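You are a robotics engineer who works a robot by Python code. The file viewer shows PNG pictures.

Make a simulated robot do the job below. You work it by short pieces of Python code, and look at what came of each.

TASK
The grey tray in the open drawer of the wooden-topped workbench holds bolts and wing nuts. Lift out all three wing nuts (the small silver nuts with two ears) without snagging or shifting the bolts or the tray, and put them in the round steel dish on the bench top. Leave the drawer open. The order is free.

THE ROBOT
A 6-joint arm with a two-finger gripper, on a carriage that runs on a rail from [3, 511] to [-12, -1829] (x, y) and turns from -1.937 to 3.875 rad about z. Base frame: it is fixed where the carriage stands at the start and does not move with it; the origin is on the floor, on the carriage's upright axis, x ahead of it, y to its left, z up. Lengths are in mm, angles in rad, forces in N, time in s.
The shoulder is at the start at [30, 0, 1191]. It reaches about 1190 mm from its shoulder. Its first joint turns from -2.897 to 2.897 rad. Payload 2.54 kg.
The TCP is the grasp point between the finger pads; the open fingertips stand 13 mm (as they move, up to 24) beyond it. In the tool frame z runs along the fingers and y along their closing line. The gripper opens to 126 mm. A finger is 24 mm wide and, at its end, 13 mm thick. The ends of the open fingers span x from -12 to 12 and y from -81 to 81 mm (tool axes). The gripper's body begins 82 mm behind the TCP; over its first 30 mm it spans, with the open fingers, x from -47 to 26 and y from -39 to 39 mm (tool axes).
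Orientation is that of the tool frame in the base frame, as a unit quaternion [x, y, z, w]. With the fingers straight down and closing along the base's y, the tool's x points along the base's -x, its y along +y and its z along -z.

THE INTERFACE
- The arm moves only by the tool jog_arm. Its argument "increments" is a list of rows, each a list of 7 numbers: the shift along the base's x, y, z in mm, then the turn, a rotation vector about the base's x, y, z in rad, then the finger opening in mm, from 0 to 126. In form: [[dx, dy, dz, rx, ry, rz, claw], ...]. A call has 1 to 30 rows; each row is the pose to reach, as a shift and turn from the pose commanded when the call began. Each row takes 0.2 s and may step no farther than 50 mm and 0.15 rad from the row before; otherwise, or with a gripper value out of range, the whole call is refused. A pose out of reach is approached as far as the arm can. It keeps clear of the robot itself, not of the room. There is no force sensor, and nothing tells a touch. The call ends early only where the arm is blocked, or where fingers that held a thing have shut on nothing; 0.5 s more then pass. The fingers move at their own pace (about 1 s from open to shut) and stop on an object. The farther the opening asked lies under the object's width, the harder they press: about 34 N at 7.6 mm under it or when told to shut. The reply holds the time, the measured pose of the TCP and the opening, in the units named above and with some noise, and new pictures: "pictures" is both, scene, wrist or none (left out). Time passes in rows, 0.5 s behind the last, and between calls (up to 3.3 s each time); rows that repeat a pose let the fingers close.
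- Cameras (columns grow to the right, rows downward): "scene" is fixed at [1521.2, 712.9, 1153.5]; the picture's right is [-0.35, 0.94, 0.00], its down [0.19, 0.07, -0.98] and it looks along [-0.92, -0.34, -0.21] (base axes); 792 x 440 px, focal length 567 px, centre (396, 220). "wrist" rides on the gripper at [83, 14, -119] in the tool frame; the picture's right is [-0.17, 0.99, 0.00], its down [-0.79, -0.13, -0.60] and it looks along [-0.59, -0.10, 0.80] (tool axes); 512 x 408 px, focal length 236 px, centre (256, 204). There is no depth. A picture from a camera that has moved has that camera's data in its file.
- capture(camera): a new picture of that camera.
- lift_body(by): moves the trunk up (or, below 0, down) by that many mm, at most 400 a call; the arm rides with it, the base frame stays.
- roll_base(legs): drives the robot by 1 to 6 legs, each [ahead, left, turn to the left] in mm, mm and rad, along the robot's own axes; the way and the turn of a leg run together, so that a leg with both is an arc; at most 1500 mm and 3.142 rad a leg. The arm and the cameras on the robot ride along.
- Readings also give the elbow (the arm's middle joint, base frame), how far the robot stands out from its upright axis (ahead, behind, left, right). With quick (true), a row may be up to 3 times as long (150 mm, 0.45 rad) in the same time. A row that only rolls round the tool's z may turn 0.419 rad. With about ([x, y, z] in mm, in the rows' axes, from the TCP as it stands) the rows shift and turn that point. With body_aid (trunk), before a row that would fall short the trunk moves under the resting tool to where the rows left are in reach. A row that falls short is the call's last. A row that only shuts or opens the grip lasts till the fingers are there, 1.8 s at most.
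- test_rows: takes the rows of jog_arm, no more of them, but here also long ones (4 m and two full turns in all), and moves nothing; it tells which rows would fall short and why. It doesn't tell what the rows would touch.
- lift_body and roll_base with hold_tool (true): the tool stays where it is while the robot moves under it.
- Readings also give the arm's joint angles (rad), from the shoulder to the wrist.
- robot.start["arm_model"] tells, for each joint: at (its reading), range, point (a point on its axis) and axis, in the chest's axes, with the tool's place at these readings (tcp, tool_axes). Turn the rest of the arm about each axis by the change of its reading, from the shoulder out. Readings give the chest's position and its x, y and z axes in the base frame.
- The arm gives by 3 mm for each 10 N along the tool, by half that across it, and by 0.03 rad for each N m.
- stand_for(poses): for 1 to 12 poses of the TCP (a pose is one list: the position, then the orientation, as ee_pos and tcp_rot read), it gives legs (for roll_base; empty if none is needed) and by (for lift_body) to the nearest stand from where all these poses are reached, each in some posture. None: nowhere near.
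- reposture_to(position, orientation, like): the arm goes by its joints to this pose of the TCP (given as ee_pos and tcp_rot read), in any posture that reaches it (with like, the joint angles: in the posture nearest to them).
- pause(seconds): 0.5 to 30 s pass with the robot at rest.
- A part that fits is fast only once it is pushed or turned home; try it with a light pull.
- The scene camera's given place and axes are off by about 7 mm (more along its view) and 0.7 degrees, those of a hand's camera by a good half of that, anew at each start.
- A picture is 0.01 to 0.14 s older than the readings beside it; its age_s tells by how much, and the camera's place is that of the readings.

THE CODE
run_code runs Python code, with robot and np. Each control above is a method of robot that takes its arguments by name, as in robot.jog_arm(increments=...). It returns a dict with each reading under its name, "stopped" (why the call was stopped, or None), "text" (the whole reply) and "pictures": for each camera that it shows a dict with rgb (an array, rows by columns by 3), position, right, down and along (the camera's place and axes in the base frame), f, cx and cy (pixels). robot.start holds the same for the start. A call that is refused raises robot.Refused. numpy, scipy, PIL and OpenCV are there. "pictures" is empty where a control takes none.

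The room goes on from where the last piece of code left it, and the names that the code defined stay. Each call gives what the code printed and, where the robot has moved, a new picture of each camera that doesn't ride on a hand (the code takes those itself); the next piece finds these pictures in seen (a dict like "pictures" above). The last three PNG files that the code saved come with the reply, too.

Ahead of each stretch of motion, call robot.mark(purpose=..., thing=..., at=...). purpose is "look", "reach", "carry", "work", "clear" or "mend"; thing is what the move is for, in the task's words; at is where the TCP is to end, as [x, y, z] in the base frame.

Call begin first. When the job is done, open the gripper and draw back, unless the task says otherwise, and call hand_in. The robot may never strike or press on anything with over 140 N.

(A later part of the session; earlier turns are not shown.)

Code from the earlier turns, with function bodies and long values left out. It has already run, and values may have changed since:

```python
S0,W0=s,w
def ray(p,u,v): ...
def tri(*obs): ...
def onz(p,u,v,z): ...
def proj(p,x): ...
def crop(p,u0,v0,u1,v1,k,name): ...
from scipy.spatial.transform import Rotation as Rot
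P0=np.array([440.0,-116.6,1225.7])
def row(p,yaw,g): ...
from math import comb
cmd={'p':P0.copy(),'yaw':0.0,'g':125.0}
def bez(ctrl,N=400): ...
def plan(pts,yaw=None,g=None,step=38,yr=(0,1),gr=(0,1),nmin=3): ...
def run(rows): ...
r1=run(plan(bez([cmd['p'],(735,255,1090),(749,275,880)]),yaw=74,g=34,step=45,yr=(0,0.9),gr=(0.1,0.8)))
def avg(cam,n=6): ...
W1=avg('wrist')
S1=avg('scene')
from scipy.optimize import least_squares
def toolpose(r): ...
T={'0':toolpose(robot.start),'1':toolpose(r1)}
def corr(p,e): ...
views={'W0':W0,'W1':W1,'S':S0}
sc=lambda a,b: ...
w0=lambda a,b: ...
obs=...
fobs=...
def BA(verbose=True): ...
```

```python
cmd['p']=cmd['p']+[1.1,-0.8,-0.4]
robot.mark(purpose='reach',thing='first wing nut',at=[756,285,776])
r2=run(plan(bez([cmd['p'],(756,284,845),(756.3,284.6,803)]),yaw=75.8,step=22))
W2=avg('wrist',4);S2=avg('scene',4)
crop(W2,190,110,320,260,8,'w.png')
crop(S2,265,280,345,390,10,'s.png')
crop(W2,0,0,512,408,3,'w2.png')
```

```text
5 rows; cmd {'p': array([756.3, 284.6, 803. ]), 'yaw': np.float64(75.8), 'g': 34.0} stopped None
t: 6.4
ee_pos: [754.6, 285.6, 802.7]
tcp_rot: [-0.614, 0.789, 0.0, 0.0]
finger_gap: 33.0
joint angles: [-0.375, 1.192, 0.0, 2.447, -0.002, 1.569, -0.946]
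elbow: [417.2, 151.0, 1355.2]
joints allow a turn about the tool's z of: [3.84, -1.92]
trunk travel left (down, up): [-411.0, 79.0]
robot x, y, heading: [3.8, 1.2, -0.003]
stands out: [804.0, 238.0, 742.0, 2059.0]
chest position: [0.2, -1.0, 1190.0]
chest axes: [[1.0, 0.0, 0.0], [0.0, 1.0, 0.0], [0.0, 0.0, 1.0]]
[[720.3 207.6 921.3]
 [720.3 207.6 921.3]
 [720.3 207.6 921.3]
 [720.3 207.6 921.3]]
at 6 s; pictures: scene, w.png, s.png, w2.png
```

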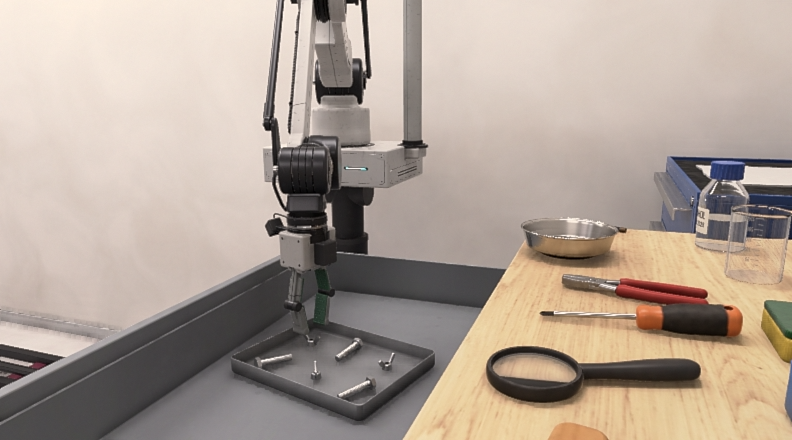

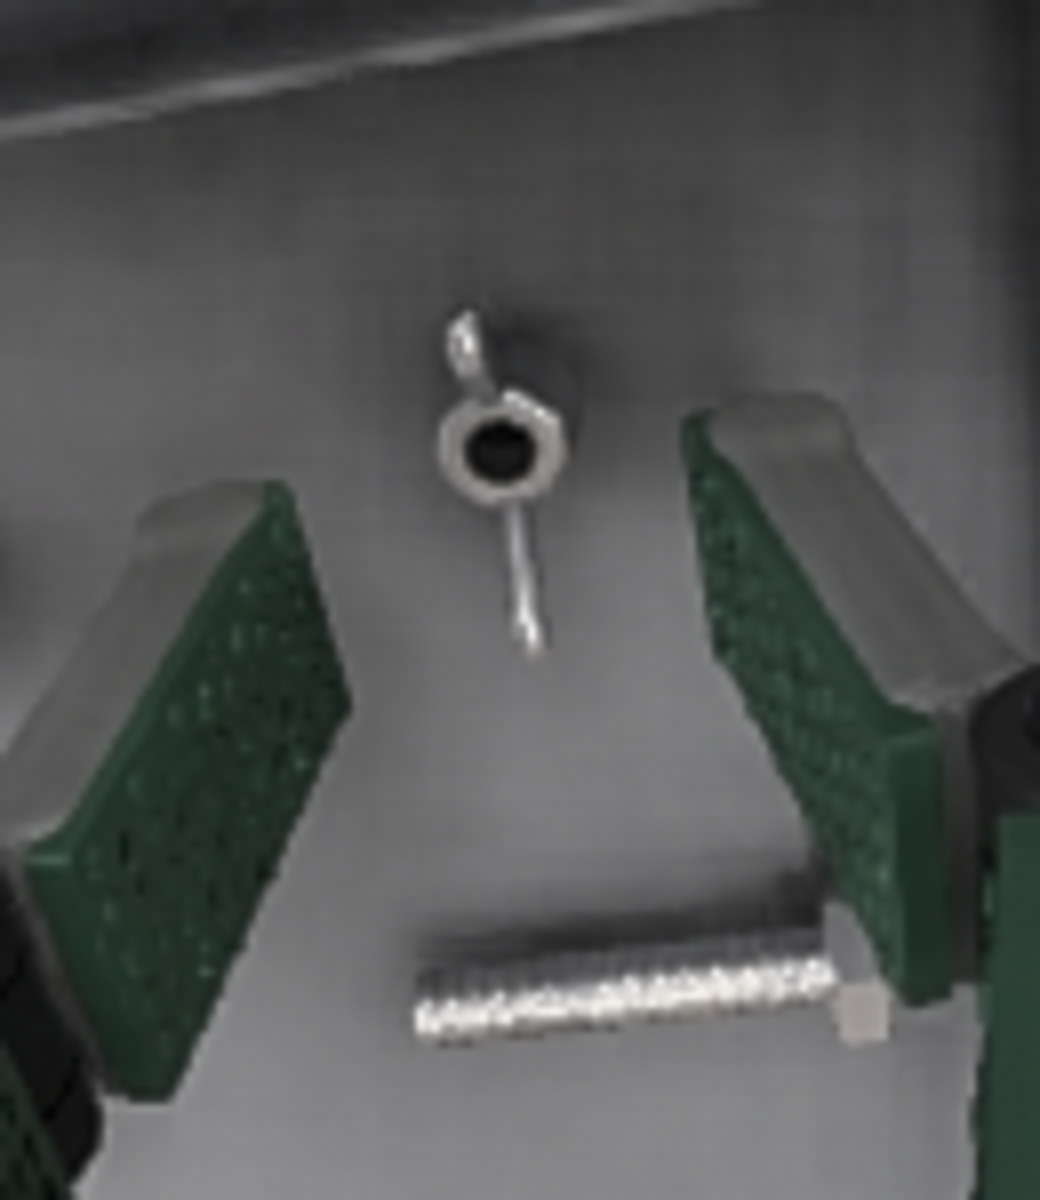

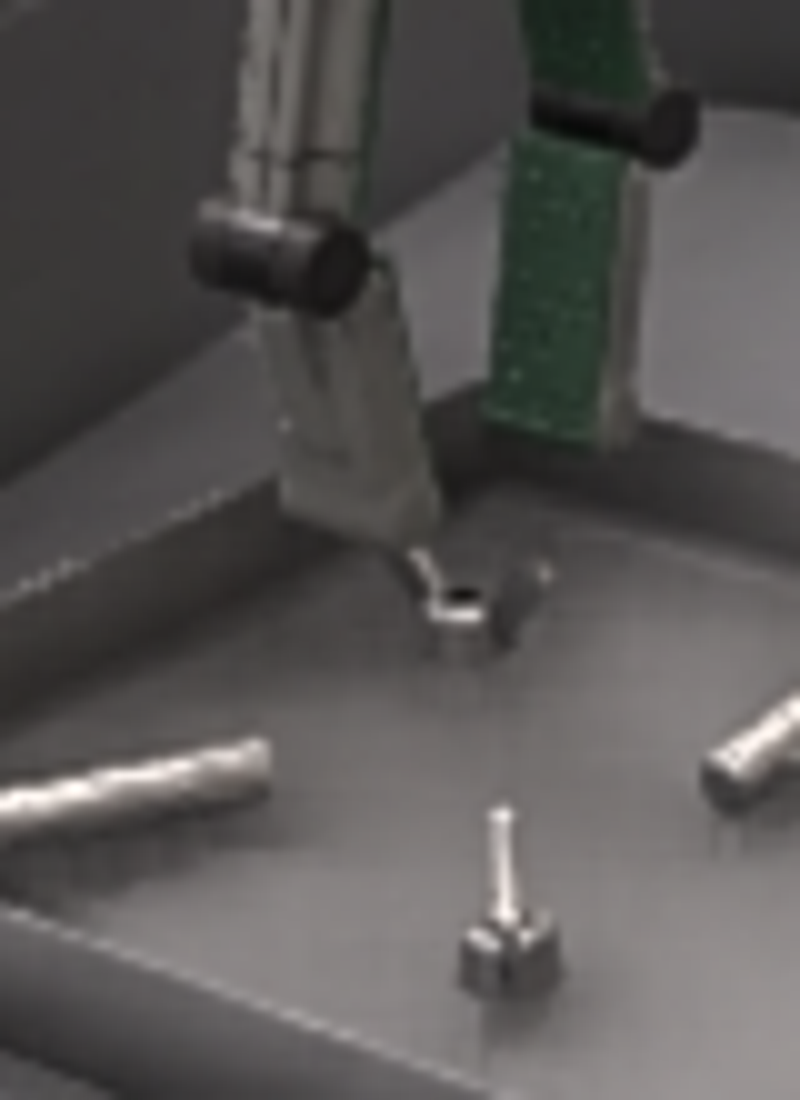

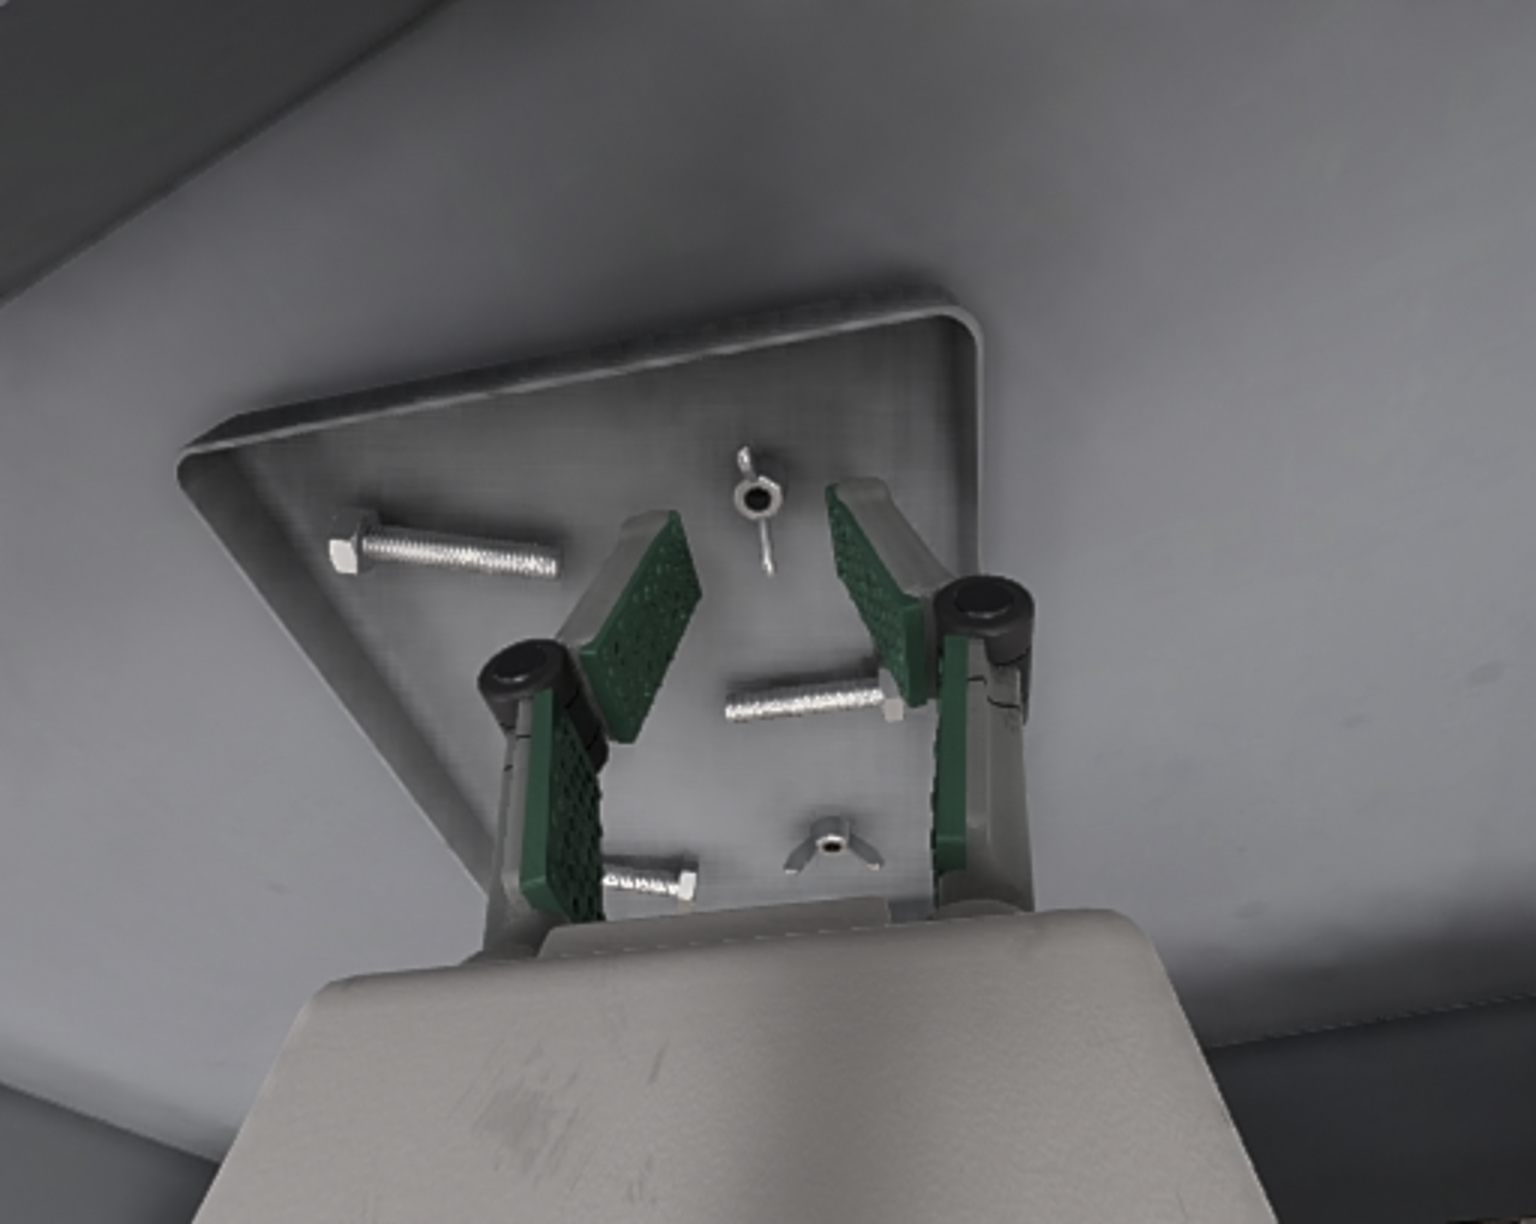

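```python
T['2']=toolpose(r2);views['W2']=W2
p,R=T['2'];print(R.T@(W2['position']-p))
c8=lambda a,b:(190+a/8,110+b/8)
obs+=[('A','W2',c8(501,450),.4),('Ae1','W2',c8(463,335),.9),('Ae2','W2',c8(531,640),.9),('C','W2',(832/3,846/3),.5),('Ce1','W2',(790/3,869/3),.8),('Ce2','W2',(878/3,865/3),.8),
('b1t','W2',(560/3,565/3),1),('b2t','W2',c8(415,1008),1),('t1','W2',(972/3,321/3),1.5),('t2','W2',(180/3,460/3),1.5)]
fobs+=[('n','2',1,-1,'W2',(225.6,170.2)),('n','2',-1,-1,'W2',(234,198.1)),('n','2',1,1,'W2',(275.2,162.3)),('n','2',-1,1,'W2',c8(713,652)),
('n','2',1,1,'S',(265+48.3,280+42.0)),('n','2',-1,1,'S',(265+59.5,280+44.8)),('n','2',-1,-1,'S',(265+44.3,280+53.0))]
xb,X=BA()
Sc=corr(S0,xb[6:12])
# hub height from scene: nut B, front bottom edge
for n,px in (('B',(265+51.2,280+100.0)),('A',(265+46,230+116.5))):
    o,d=ray(Sc,*px);h=np.linalg.norm((X[n]-o)[:2])-7
    print(n,'base',o+d*h/np.linalg.norm(d[:2]))
Wc=corr(W2,xb[:6]);print('hub top dia',np.linalg.norm(onz(Wc,*c8(437,455),X['A'][2])-onz(Wc,*c8(567,440),X['A'][2])))
```

```text
[  84.04   14.09 -118.6 ]
cost 25.94568066267754 82
wrist [ 3.08 -0.32 -2.31] [ 0.02 -0.33  0.52] scene [ 1.06  2.61 -5.59] [-0.53  0.43  0.36] finger [11.59 16.99 22.47 70.53 13.17] [0.22 0.24 1.12 0.61 0.94]
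A [755.65 284.68 758.17] [0.35 0.46 1.38]
Ae1 [751.77 268.8  767.07] [0.54 0.63 1.64]
Ae2 [759.69 300.6  767.12] [0.59 0.73 1.56]
B [852.17 343.99 757.63] [2.07 1.39 1.76]
C [792.77 432.02 758.01] [0.55 0.89 1.32]
Ce1 [807.97 426.98 767.29] [0.82 1.12 1.42]
Ce2 [777.34 436.79 767.78] [0.75 1.15 1.44]
b1t [816.15 281.97 755.1 ] [0.87 0.77 1.61]
b2t [798.13 351.94 755.39] [0.79 0.87 1.45]
t1 [695.51 259.78 770.74] [0.9  1.09 2.9 ]
t2 [872.8  214.48 768.53] [1.72 0.97 2.04]
t3 [933.97 449.51 770.22] [4.25 2.52 3.03]
t4 [755.13 496.14 769.15] [4.01 2.44 2.79]
[ 0.76 -1.51  0.82  0.11  0.46  1.01  0.86 -0.   -1.06  0.27  0.66 -0.04
 -0.39  0.12 -0.18 -0.19  0.84 -0.41  0.14 -0.05  0.15  0.34  0.39 -0.4
 -0.03  0.2  -0.38  0.47  0.9  -0.45  0.55 -0.3  -0.77  0.05  0.29 -0.06
 -0.53  0.34  0.48  0.03 -0.31  0.02 -0.4  -0.52  0.5   0.08 -0.81  0.35
 -0.24 -0.48  0.41 -0.22  0.26 -0.18 -0.1  -0.2   0.33  0.12  0.38 -0.12
 -0.72  0.39  0.23 -0.13 -0.31  0.09 -0.79  0.77 -0.27  0.3  -0.42  0.25
 -0.92  0.24 -0.07  0.49 -1.02  0.32 -0.32  0.25  0.22  0.62 -0.38  0.08
 -0.05  0.1  -1.01 -0.95 -1.52 -1.54 -1.21 -1.17 -0.48  0.21 -1.15  0.43
 -0.14 -0.26  0.35 -0.41  0.21  0.01  0.11  0.1   0.78 -0.03  0.4   0.9
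  0.81 -0.88  0.79  1.26  0.09  0.36  0.39  1.29  0.59  0.29  0.39  0.09
 -0.55  0.38  0.87 -1.15  1.23 -0.13 -0.93  0.07 -1.15  1.83  0.21  0.52
 -0.62 -1.02  0.84  0.69  0.17  0.09]
B base [858.4  347.18 748.53]
A base [762.42 286.92 749.3 ]
hub top dia 12.776801543067766
at 6 s; pictures: none, as the robot has not moved
```

```python
robot.mark(purpose='reach',thing='first wing nut',at=[756,284.5,774.5])
rows=plan(bez([cmd['p'],(756.6,284.2,774.7)]),g=28,step=12)
rows+=[rows[-1][:6]+[0.0]]
r3=run(rows)
W3=avg('wrist',3);S3=avg('scene',3)
crop(W3,190,110,320,260,8,'w.png')
crop(S3,265,280,345,390,10,'s.png')
```

```text
5 rows; cmd {'p': array([756.6, 284.2, 774.7]), 'yaw': np.float64(75.8), 'g': 0.0} stopped None
t: 8.2
ee_pos: [755.7, 284.4, 776.0]
tcp_rot: [-0.614, 0.789, 0.0, 0.0]
finger_gap: 11.5
joint angles: [-0.374, 1.243, 0.0, 2.471, -0.002, 1.569, -0.948]
elbow: [426.0, 156.4, 1334.7]
joints allow a turn about the tool's z of: [3.84, -1.92]
trunk travel left (down, up): [-411.0, 79.0]
robot x, y, heading: [3.8, 1.2, -0.003]
stands out: [805.0, 238.0, 742.0, 2059.0]
chest position: [0.2, -1.0, 1190.0]
chest axes: [[1.0, 0.0, 0.0], [0.0, 1.0, 0.0], [0.0, 0.0, 1.0]]
[[721.  207.2 894.3]
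 [721.  207.2 894.3]
 [721.  207.2 894.3]]
at 8 s; pictures: scene, w.png, s.png
```

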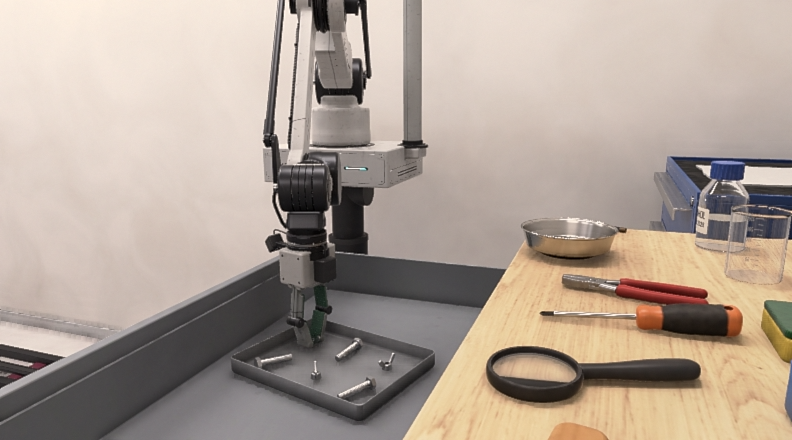

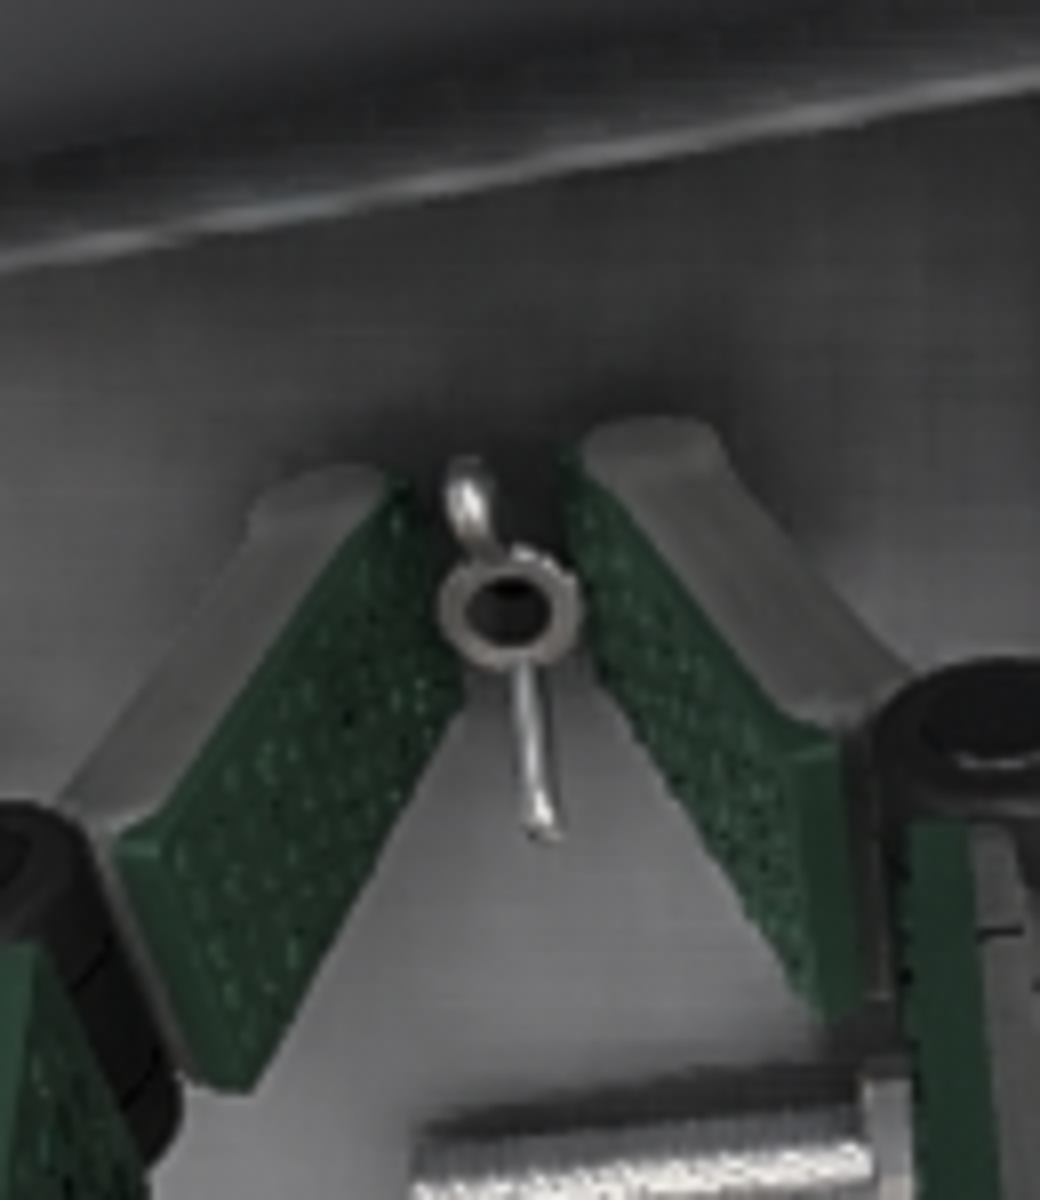

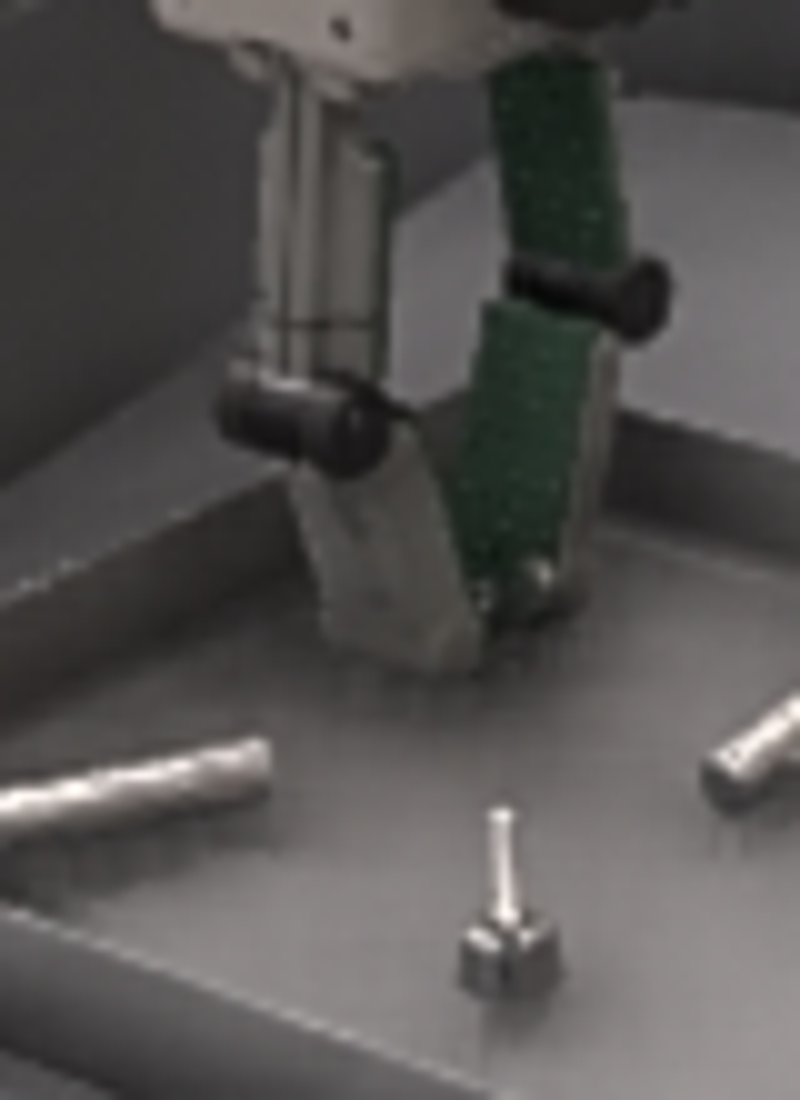

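```python
W1c=corr(W1,xb[:6])
for z in (890,895,900,905):
    print(z,onz(Sc,524,242,z),onz(Sc,403,439,z),onz(W1c,1248/3,1142/3,z),onz(W1c,511,1105/3,z))
# dish rim in scene
rim=[(500+a/8,190+b/8) for a,b in [(170,290),(240,240),(400,224),(850,275),(945,325),(880,372),(600,398),(400,376),(250,338)]]
def circ(P):
    P=np.array(P)[:,:2];c=np.linalg.lstsq(np.c_[2*P,np.ones(len(P))],(P**2).sum(1),rcond=None)[0]
    return c[:2],np.sqrt(c[2]+c[:2]@c[:2])
for z in (925,930,935,940): print(z,circ([onz(Sc,*q,z) for q in rim]))
print('foot front',onz(Sc,500+570/8,190+548/8,897), onz(W1c,1510/3,1140/3,897))
```

```text
890 [509.76 591.46 890.  ] [1153.65  584.6   890.  ] [685.63 623.66 890.  ] [579.88 628.2  890.  ]
895 [529.16 593.84 895.  ] [1160.77  587.11  895.  ] [686.74 604.36 895.  ] [585.8  608.69 895.  ]
900 [548.55 596.22 900.  ] [1167.88  589.61  900.  ] [687.85 585.05 900.  ] [591.72 589.18 900.  ]
905 [567.95 598.59 905.  ] [1174.99  592.12  905.  ] [688.96 565.75 905.  ] [597.63 569.67 905.  ]
925 (array([522.21, 667.44]), np.float64(80.80115211740559))
930 (array([544.32, 668.51]), np.float64(79.02217309119543))
935 (array([566.43, 669.57]), np.float64(77.2431940649752))
940 (array([588.54, 670.64]), np.float64(75.46421503876346))
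foot front [617.13 679.44 897.  ] [591.5  640.24 897.  ]
at 8 s; pictures: none, as the robot has not moved
```

```python
def carry_path(dst):
    p=cmd['p'];dst=np.array(dst,float)
    return bez([p,p+[0,0,130],p+[0,0,270],(dst[0]+20,dst[1]-45,1055),dst])
pts=carry_path((560,672,980))
print(pts[::25])
robot.mark(purpose='carry',thing='first wing nut to the steel dish',at=[555,680,930])
r4=run(plan(pts,step=42))
W4=avg('wrist',3);S4=avg('scene',3)
crop(W4,0,0,512,408,3,'w.png')
crop(S4,500,160,660,280,8,'s.png')
```

```text
[[ 756.6   284.2   774.7 ]
 [ 756.43  284.52  807.38]
 [ 755.34  286.66  839.75]
 [ 752.54  292.08  871.08]
 [ 747.49  301.91  900.72]
 [ 739.79  316.89  928.09]
 [ 729.25  337.41  952.66]
 [ 715.87  363.5   973.98]
 [ 699.82  394.81  991.67]
 [ 681.48  430.64 1005.42]
 [ 661.41  469.92 1014.99]
 [ 640.36  511.23 1020.19]
 [ 619.27  552.75 1020.91]
 [ 599.26  592.34 1017.12]
 [ 581.64  627.47 1008.84]
 [ 567.93  655.25  996.16]]
21 rows; cmd {'p': array([560., 672., 980.]), 'yaw': np.float64(75.8), 'g': 0.0} stopped None
t: 12.9
ee_pos: [559.5, 673.9, 980.4]
tcp_rot: [-0.614, 0.789, 0.0, 0.0]
finger_gap: 11.5
joint angles: [-0.904, 1.065, 0.0, 2.054, -0.002, 1.571, -0.417]
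elbow: [273.7, 305.1, 1406.4]
joints allow a turn about the tool's z of: [3.316, -2.443]
trunk travel left (down, up): [-411.0, 79.0]
robot x, y, heading: [3.8, 1.2, -0.003]
stands out: [613.0, 238.0, 742.0, 2059.0]
chest position: [0.2, -1.0, 1190.0]
chest axes: [[1.0, 0.0, 0.0], [0.0, 1.0, 0.0], [0.0, 0.0, 1.0]]
[[ 526.1  595.1 1099.3]
 [ 526.1  595.1 1099.3]
 [ 526.1  595.1 1099.3]]
at 13 s; pictures: scene, w.png, s.png
```

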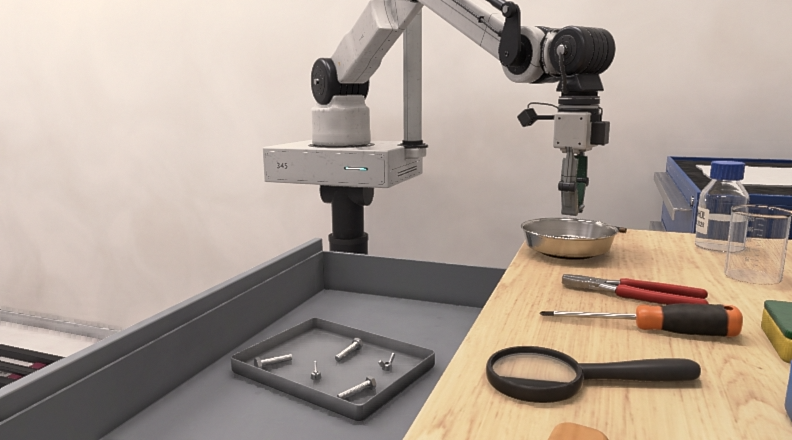

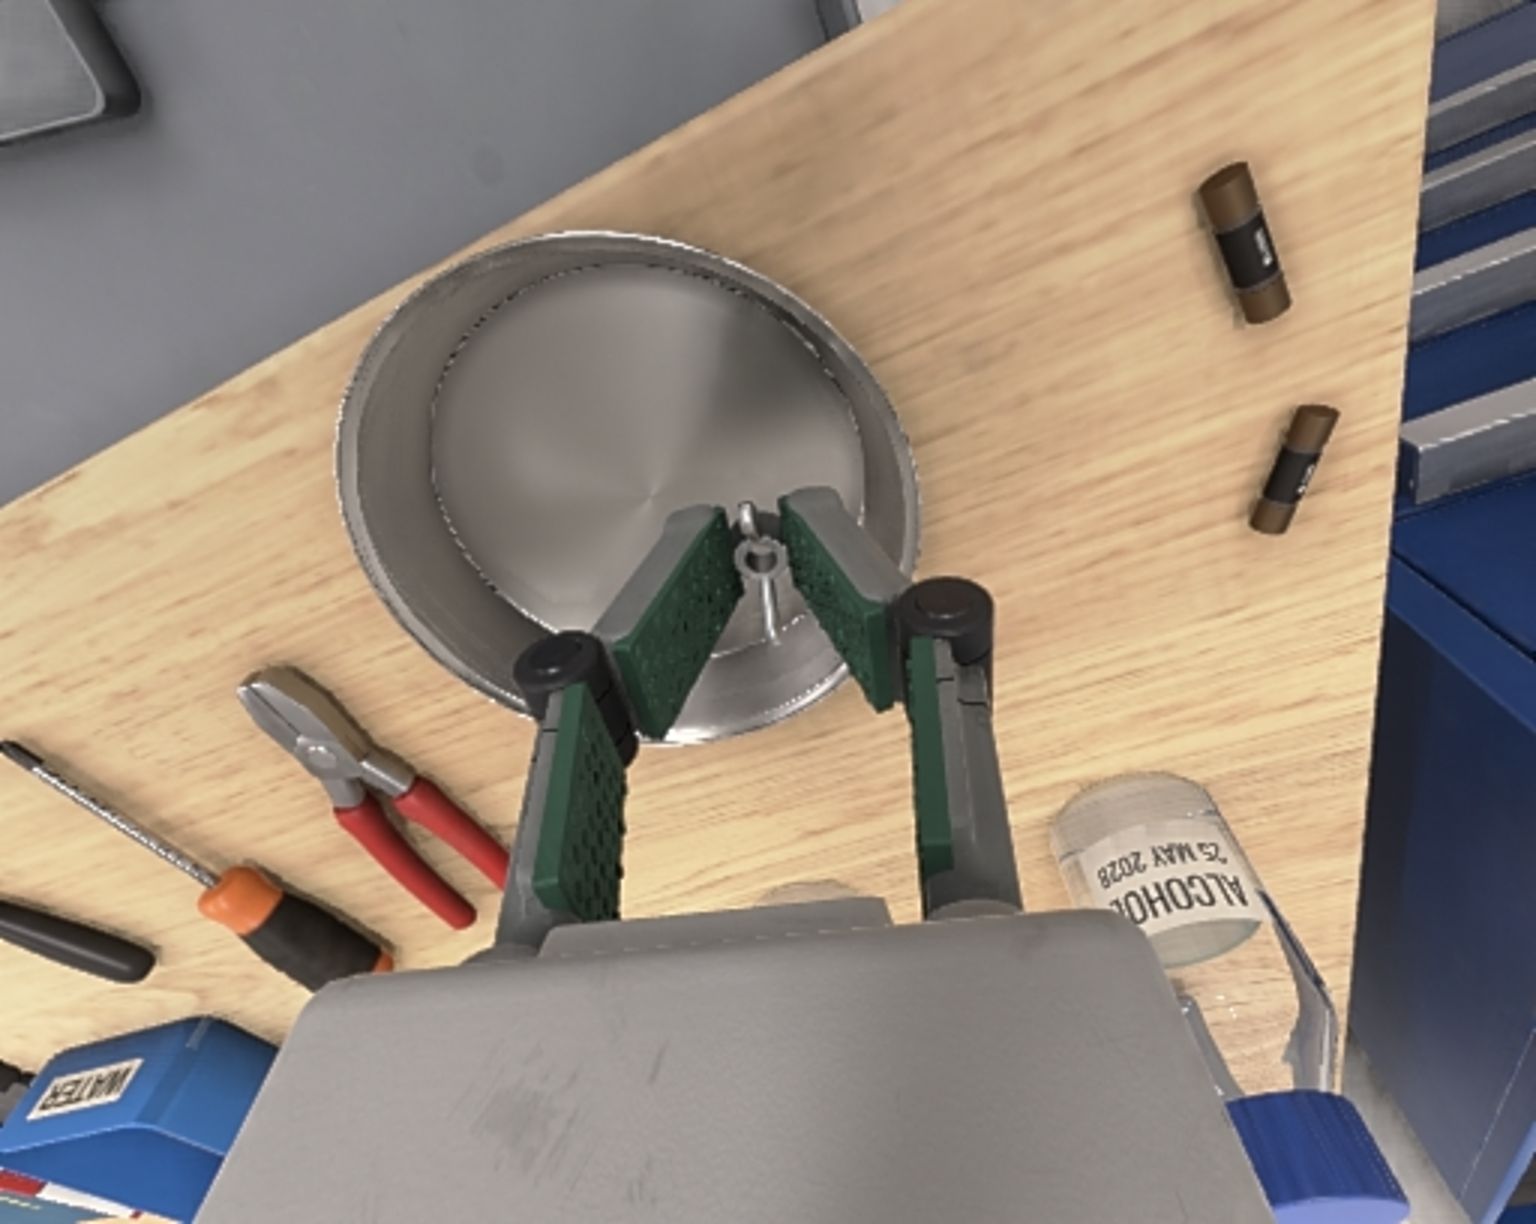

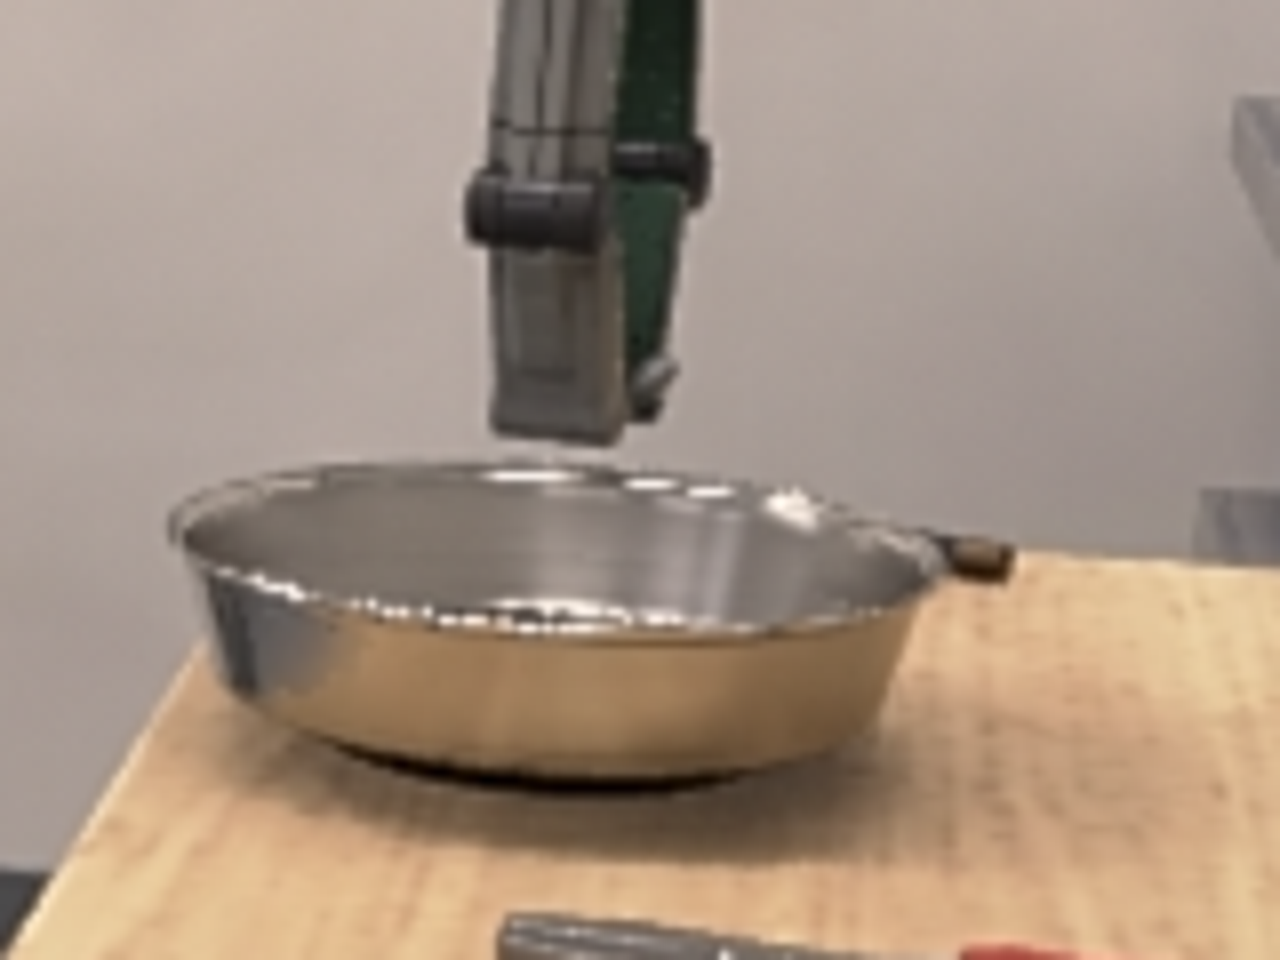

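```python
W4c=corr(W4,xb[:6])
wr=[(a/3,b/3) for a,b in [(335,460),(380,325),(470,255),(600,229),(740,262),(850,352),(918,520),(820,700),(690,745),(470,685),(375,580)]]
wf=[(a/3,b/3) for a,b in [(431,440),(460,340),(530,281),(630,264),(740,291),(820,358),(863,470),(790,622),(720,656),(540,624),(460,545)]]
for z in (934,938,942,946): print(z,circ([onz(W4c,*q,z) for q in wr]),circ([onz(Sc,*q,z) for q in rim]))
for z in (898,902,906,910,914): print(z,circ([onz(W4c,*q,z) for q in wf]),onz(W4c,651/3,496/3,z))
for z in (895,898,901): print(z,onz(W4c,0,508/3,z),onz(W4c,905/3,0,z))
crop(W4,170,120,270,200,10,'w.png')
```

```text
934 (array([598.69, 672.74]), np.float64(77.91171796870357)) (array([562.01, 669.36]), np.float64(77.59898987021671))
938 (array([596.86, 670.87]), np.float64(76.04508810135543)) (array([579.7 , 670.22]), np.float64(76.175806649247))
942 (array([595.04, 669.01]), np.float64(74.17845823399671)) (array([597.38, 671.07]), np.float64(74.75262342827354))
946 (array([593.22, 667.14]), np.float64(72.31182836664027)) (array([615.07, 671.93]), np.float64(73.32944020730645))
898 (array([600.95, 674.8 ]), np.float64(68.16856946038253)) [600.56 674.5  898.  ]
902 (array([599.4 , 673.23]), np.float64(66.82506165100216)) [599.02 672.93 902.  ]
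906 (array([597.86, 671.65]), np.float64(65.48155384161717)) [597.48 671.36 906.  ]
910 (array([596.31, 670.08]), np.float64(64.13804603222998)) [595.95 669.79 910.  ]
914 (array([594.77, 668.5 ]), np.float64(62.79453822284602)) [594.41 668.22 914.  ]
895 [798.55 590.95 895.  ] [489.2  593.24 895.  ]
898 [794.53 591.01 898.  ] [489.69 593.27 898.  ]
901 [790.51 591.07 901.  ] [490.17 593.29 901.  ]
at 13 s; pictures: w.png
```

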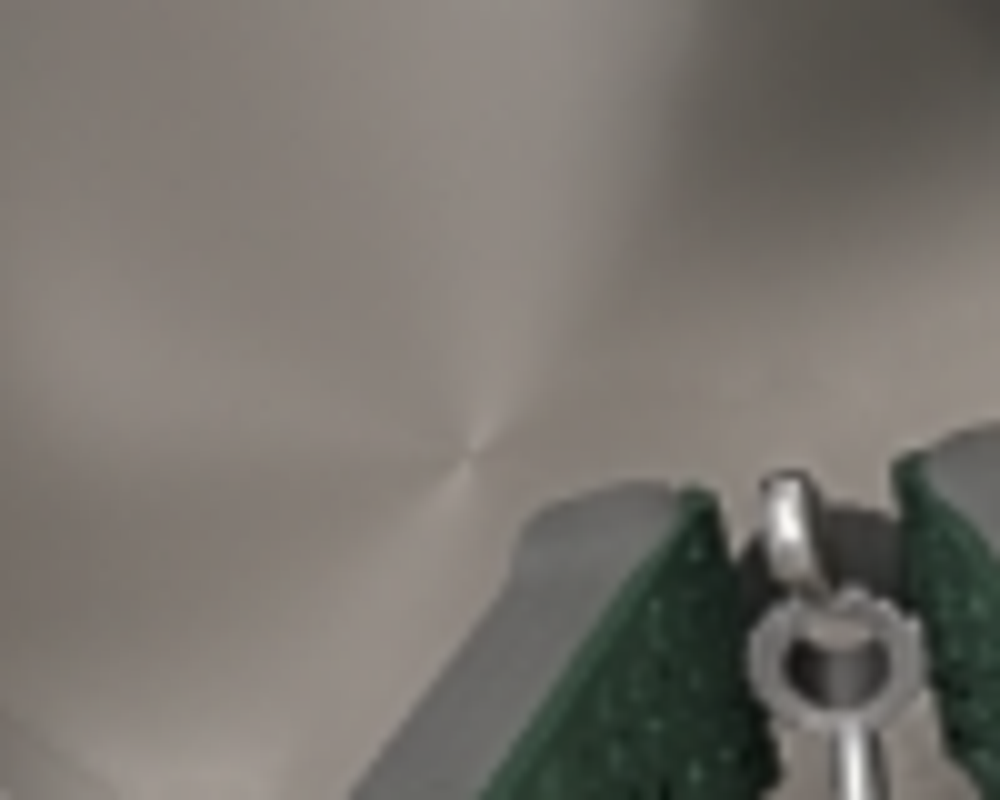

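```python
robot.mark(purpose='carry',thing='first wing nut to the steel dish',at=[598,700,938.5])
rows=plan(bez([cmd['p'],(596,698,975),(598,699.5,938.5)]),step=20)
r5=run(rows)
W5=avg('wrist',2);W5c=corr(W5,xb[:6])
crop(W5,0,0,512,408,3,'w.png')
```

```text
5 rows; cmd {'p': array([598. , 699.5, 938.5]), 'yaw': np.float64(75.8), 'g': 0.0} stopped None
t: 14.4
ee_pos: [599.1, 700.5, 939.4]
tcp_rot: [-0.614, 0.789, -0.001, 0.001]
finger_gap: 11.5
joint angles: [-0.89, 1.236, 0.0, 1.976, -0.002, 1.569, -0.431]
elbow: [295.0, 328.4, 1337.2]
joints allow a turn about the tool's z of: [3.316, -2.443]
trunk travel left (down, up): [-411.0, 79.0]
robot x, y, heading: [3.8, 1.2, -0.003]
stands out: [651.0, 238.0, 754.0, 2059.0]
chest position: [0.2, -1.1, 1190.0]
chest axes: [[1.0, 0.0, 0.0], [0.0, 1.0, 0.0001], [0.0, -0.0001, 1.0]]
[[ 564.1  624.4 1057.6]
 [ 564.1  624.4 1057.6]]
at 14 s; pictures: scene, w.png
```

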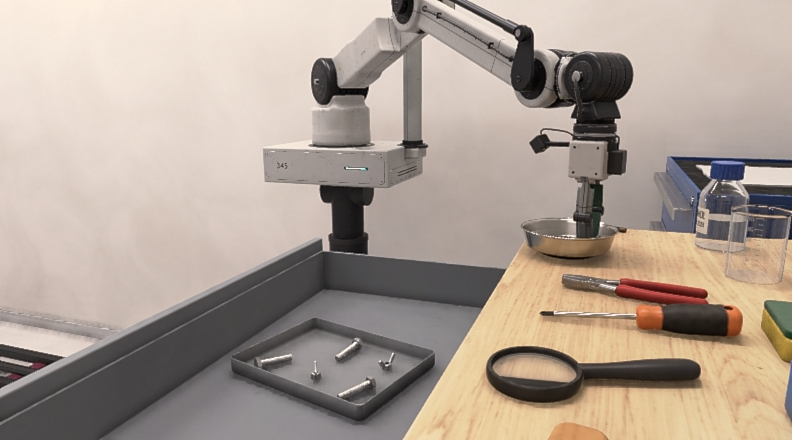

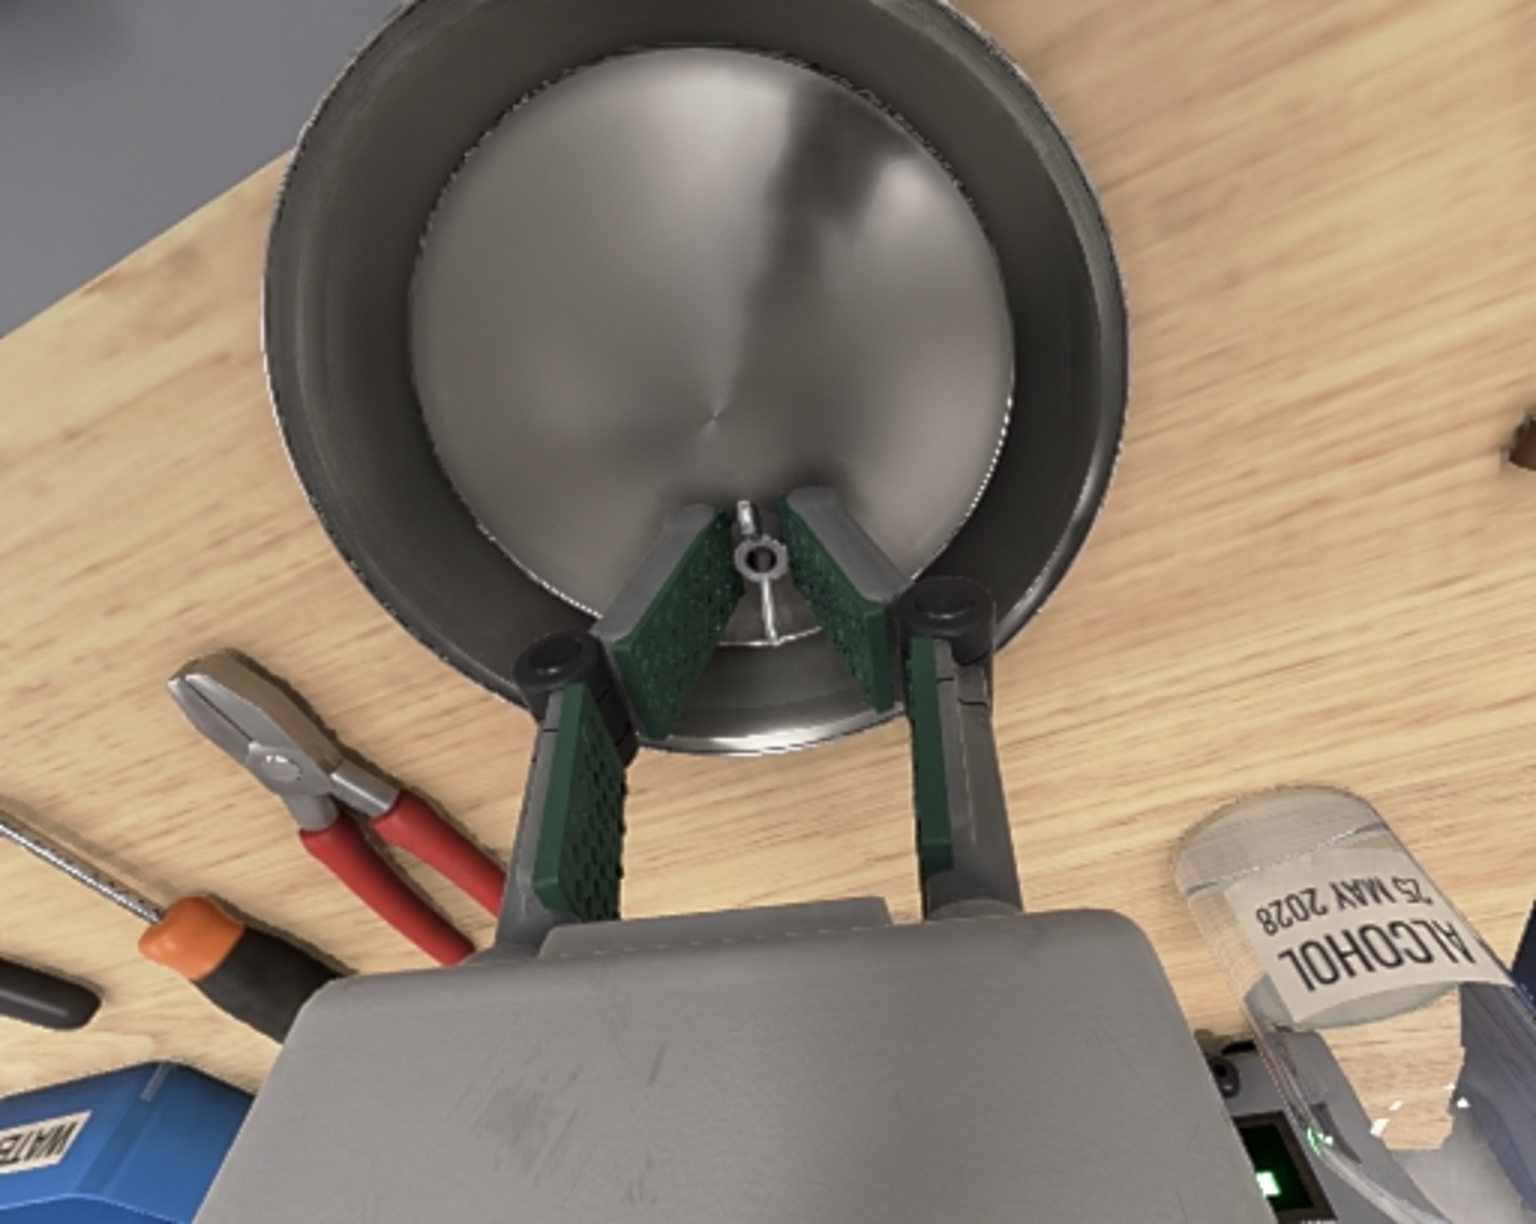

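```python
print(tri((W4c,217.1,165.6),(W5c,713/3,420/3)))
wf5=[(a/3,b/3) for a,b in [(410,330),(447,180),(540,88),(690,46),(860,90),(965,195),(1014,370),(970,515),(800,638),(570,600),(460,490)]]
for z in (906,909,912): print(z,circ([onz(W5c,*q,z) for q in wf5]),circ([onz(W4c,*q,z) for q in wf]))
eb=onz(Sc,265+50.2,280+81.3,767.3);print(eb,X['B'],np.degrees(np.arctan2(*(X['B']-eb)[[1,0]])),np.degrees(np.arctan2(*(X['Ce1']-X['Ce2'])[[1,0]])))
def back_path(dst):
    p=cmd['p'];dst=np.array(dst,float)
    return bez([p,p+[0,0,90],p+[0,0,150],(dst[0],dst[1],1060),(dst[0],dst[1],940),dst])
print(back_path((852,344,805))[::20])
```

```text
(array([598.41, 673.98, 902.74]), [1.1, 1.1])
906 (array([596.35, 673.99]), np.float64(65.66472277495131)) (array([597.86, 671.65]), np.float64(65.48155384161717))
909 (array([595.65, 673.01]), np.float64(64.37933449212682)) (array([596.7 , 670.47]), np.float64(64.47392298457646))
912 (array([594.95, 672.03]), np.float64(63.09394620931511)) (array([595.54, 669.29]), np.float64(63.4662921275377))
[839.56 336.3  767.3 ] [852.17 343.99 757.63] 31.37166875957687 -17.762535079184392
[[ 598.    699.5   938.5 ]
 [ 598.3   699.09  960.23]
 [ 600.19  696.44  980.04]
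 [ 604.81  689.97  997.54]
 [ 612.81  678.77 1012.41]
 [ 624.46  662.46 1024.35]
 [ 639.68  641.17 1033.12]
 [ 658.08  615.41 1038.52]
 [ 679.07  586.03 1040.41]
 [ 701.87  554.12 1038.68]
 [ 725.6   520.91 1033.29]
 [ 749.3   487.74 1024.22]
 [ 772.03  455.93 1011.54]
 [ 792.91  426.71  995.33]
 [ 811.17  401.15  975.77]
 [ 826.21  380.1   953.05]
 [ 837.68  364.05  927.43]
 [ 845.5   353.1   899.25]
 [ 849.96  346.85  868.87]
 [ 851.74  344.36  836.72]]
at 14 s; pictures: none, as the robot has not moved
```

```python
robot.mark(purpose='clear',thing='first wing nut in the steel dish',at=[598,699.5,935.5])
r=run([[0,0,-3.0,0,0,0,0.0],[0,0,-3.0,0,0,0,30.0]])
W6=r['pictures']['wrist'];crop(W6,150,80,350,280,5,'w2.png')
robot.mark(purpose='reach',thing='second wing nut',at=[852,344,775])
r7=run(plan(back_path((852.5,344,805)),yaw=31.4,step=42,yr=(0.15,0.85)))
W7=avg('wrist',3);S7=avg('scene',3)
crop(W7,0,0,512,408,3,'w.png');crop(W7,190,110,320,260,8,'s.png')
```

```text
2 rows; cmd {'p': array([598. , 699.5, 935.5]), 'yaw': np.float64(75.8), 'g': 30.0} stopped None
t: 15.1
ee_pos: [598.0, 700.7, 936.8]
tcp_rot: [-0.614, 0.789, -0.001, 0.001]
finger_gap: 28.2
joint angles: [-0.89, 1.239, 0.0, 1.977, -0.002, 1.569, -0.431]
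elbow: [297.5, 330.6, 1337.8]
joints allow a turn about the tool's z of: [3.316, -2.443]
trunk travel left (down, up): [-411.0, 79.0]
robot x, y, heading: [3.8, 1.2, -0.003]
stands out: [651.0, 238.0, 754.0, 2059.0]
chest position: [-0.0, -1.2, 1190.0]
chest axes: [[1.0, 0.0, 0.0002], [0.0, 1.0, 0.0002], [-0.0002, -0.0002, 1.0]]
22 rows; cmd {'p': array([852.5, 344. , 805. ]), 'yaw': np.float64(31.4), 'g': 30.0} stopped None
t: 20.0
ee_pos: [850.8, 343.9, 804.9]
tcp_rot: [-0.272, 0.962, 0.0, 0.0]
finger_gap: 28.2
joint angles: [-0.398, 1.414, 0.0, 2.131, 0.0, 1.571, -0.155]
elbow: [437.0, 168.1, 1261.0]
joints allow a turn about the tool's z of: [3.142, -2.793]
trunk travel left (down, up): [-411.0, 79.0]
robot x, y, heading: [3.8, 1.2, -0.003]
stands out: [902.0, 238.0, 742.0, 2059.0]
chest position: [0.2, -1.0, 1190.0]
chest axes: [[1.0, 0.0, 0.0], [0.0, 1.0, 0.0], [0.0, 0.0, 1.0]]
[[773.8 312.2 923.3]
 [773.8 312.2 923.3]
 [773.8 312.2 923.3]]
at 20 s; pictures: scene, w2.png, w.png, s.png
```

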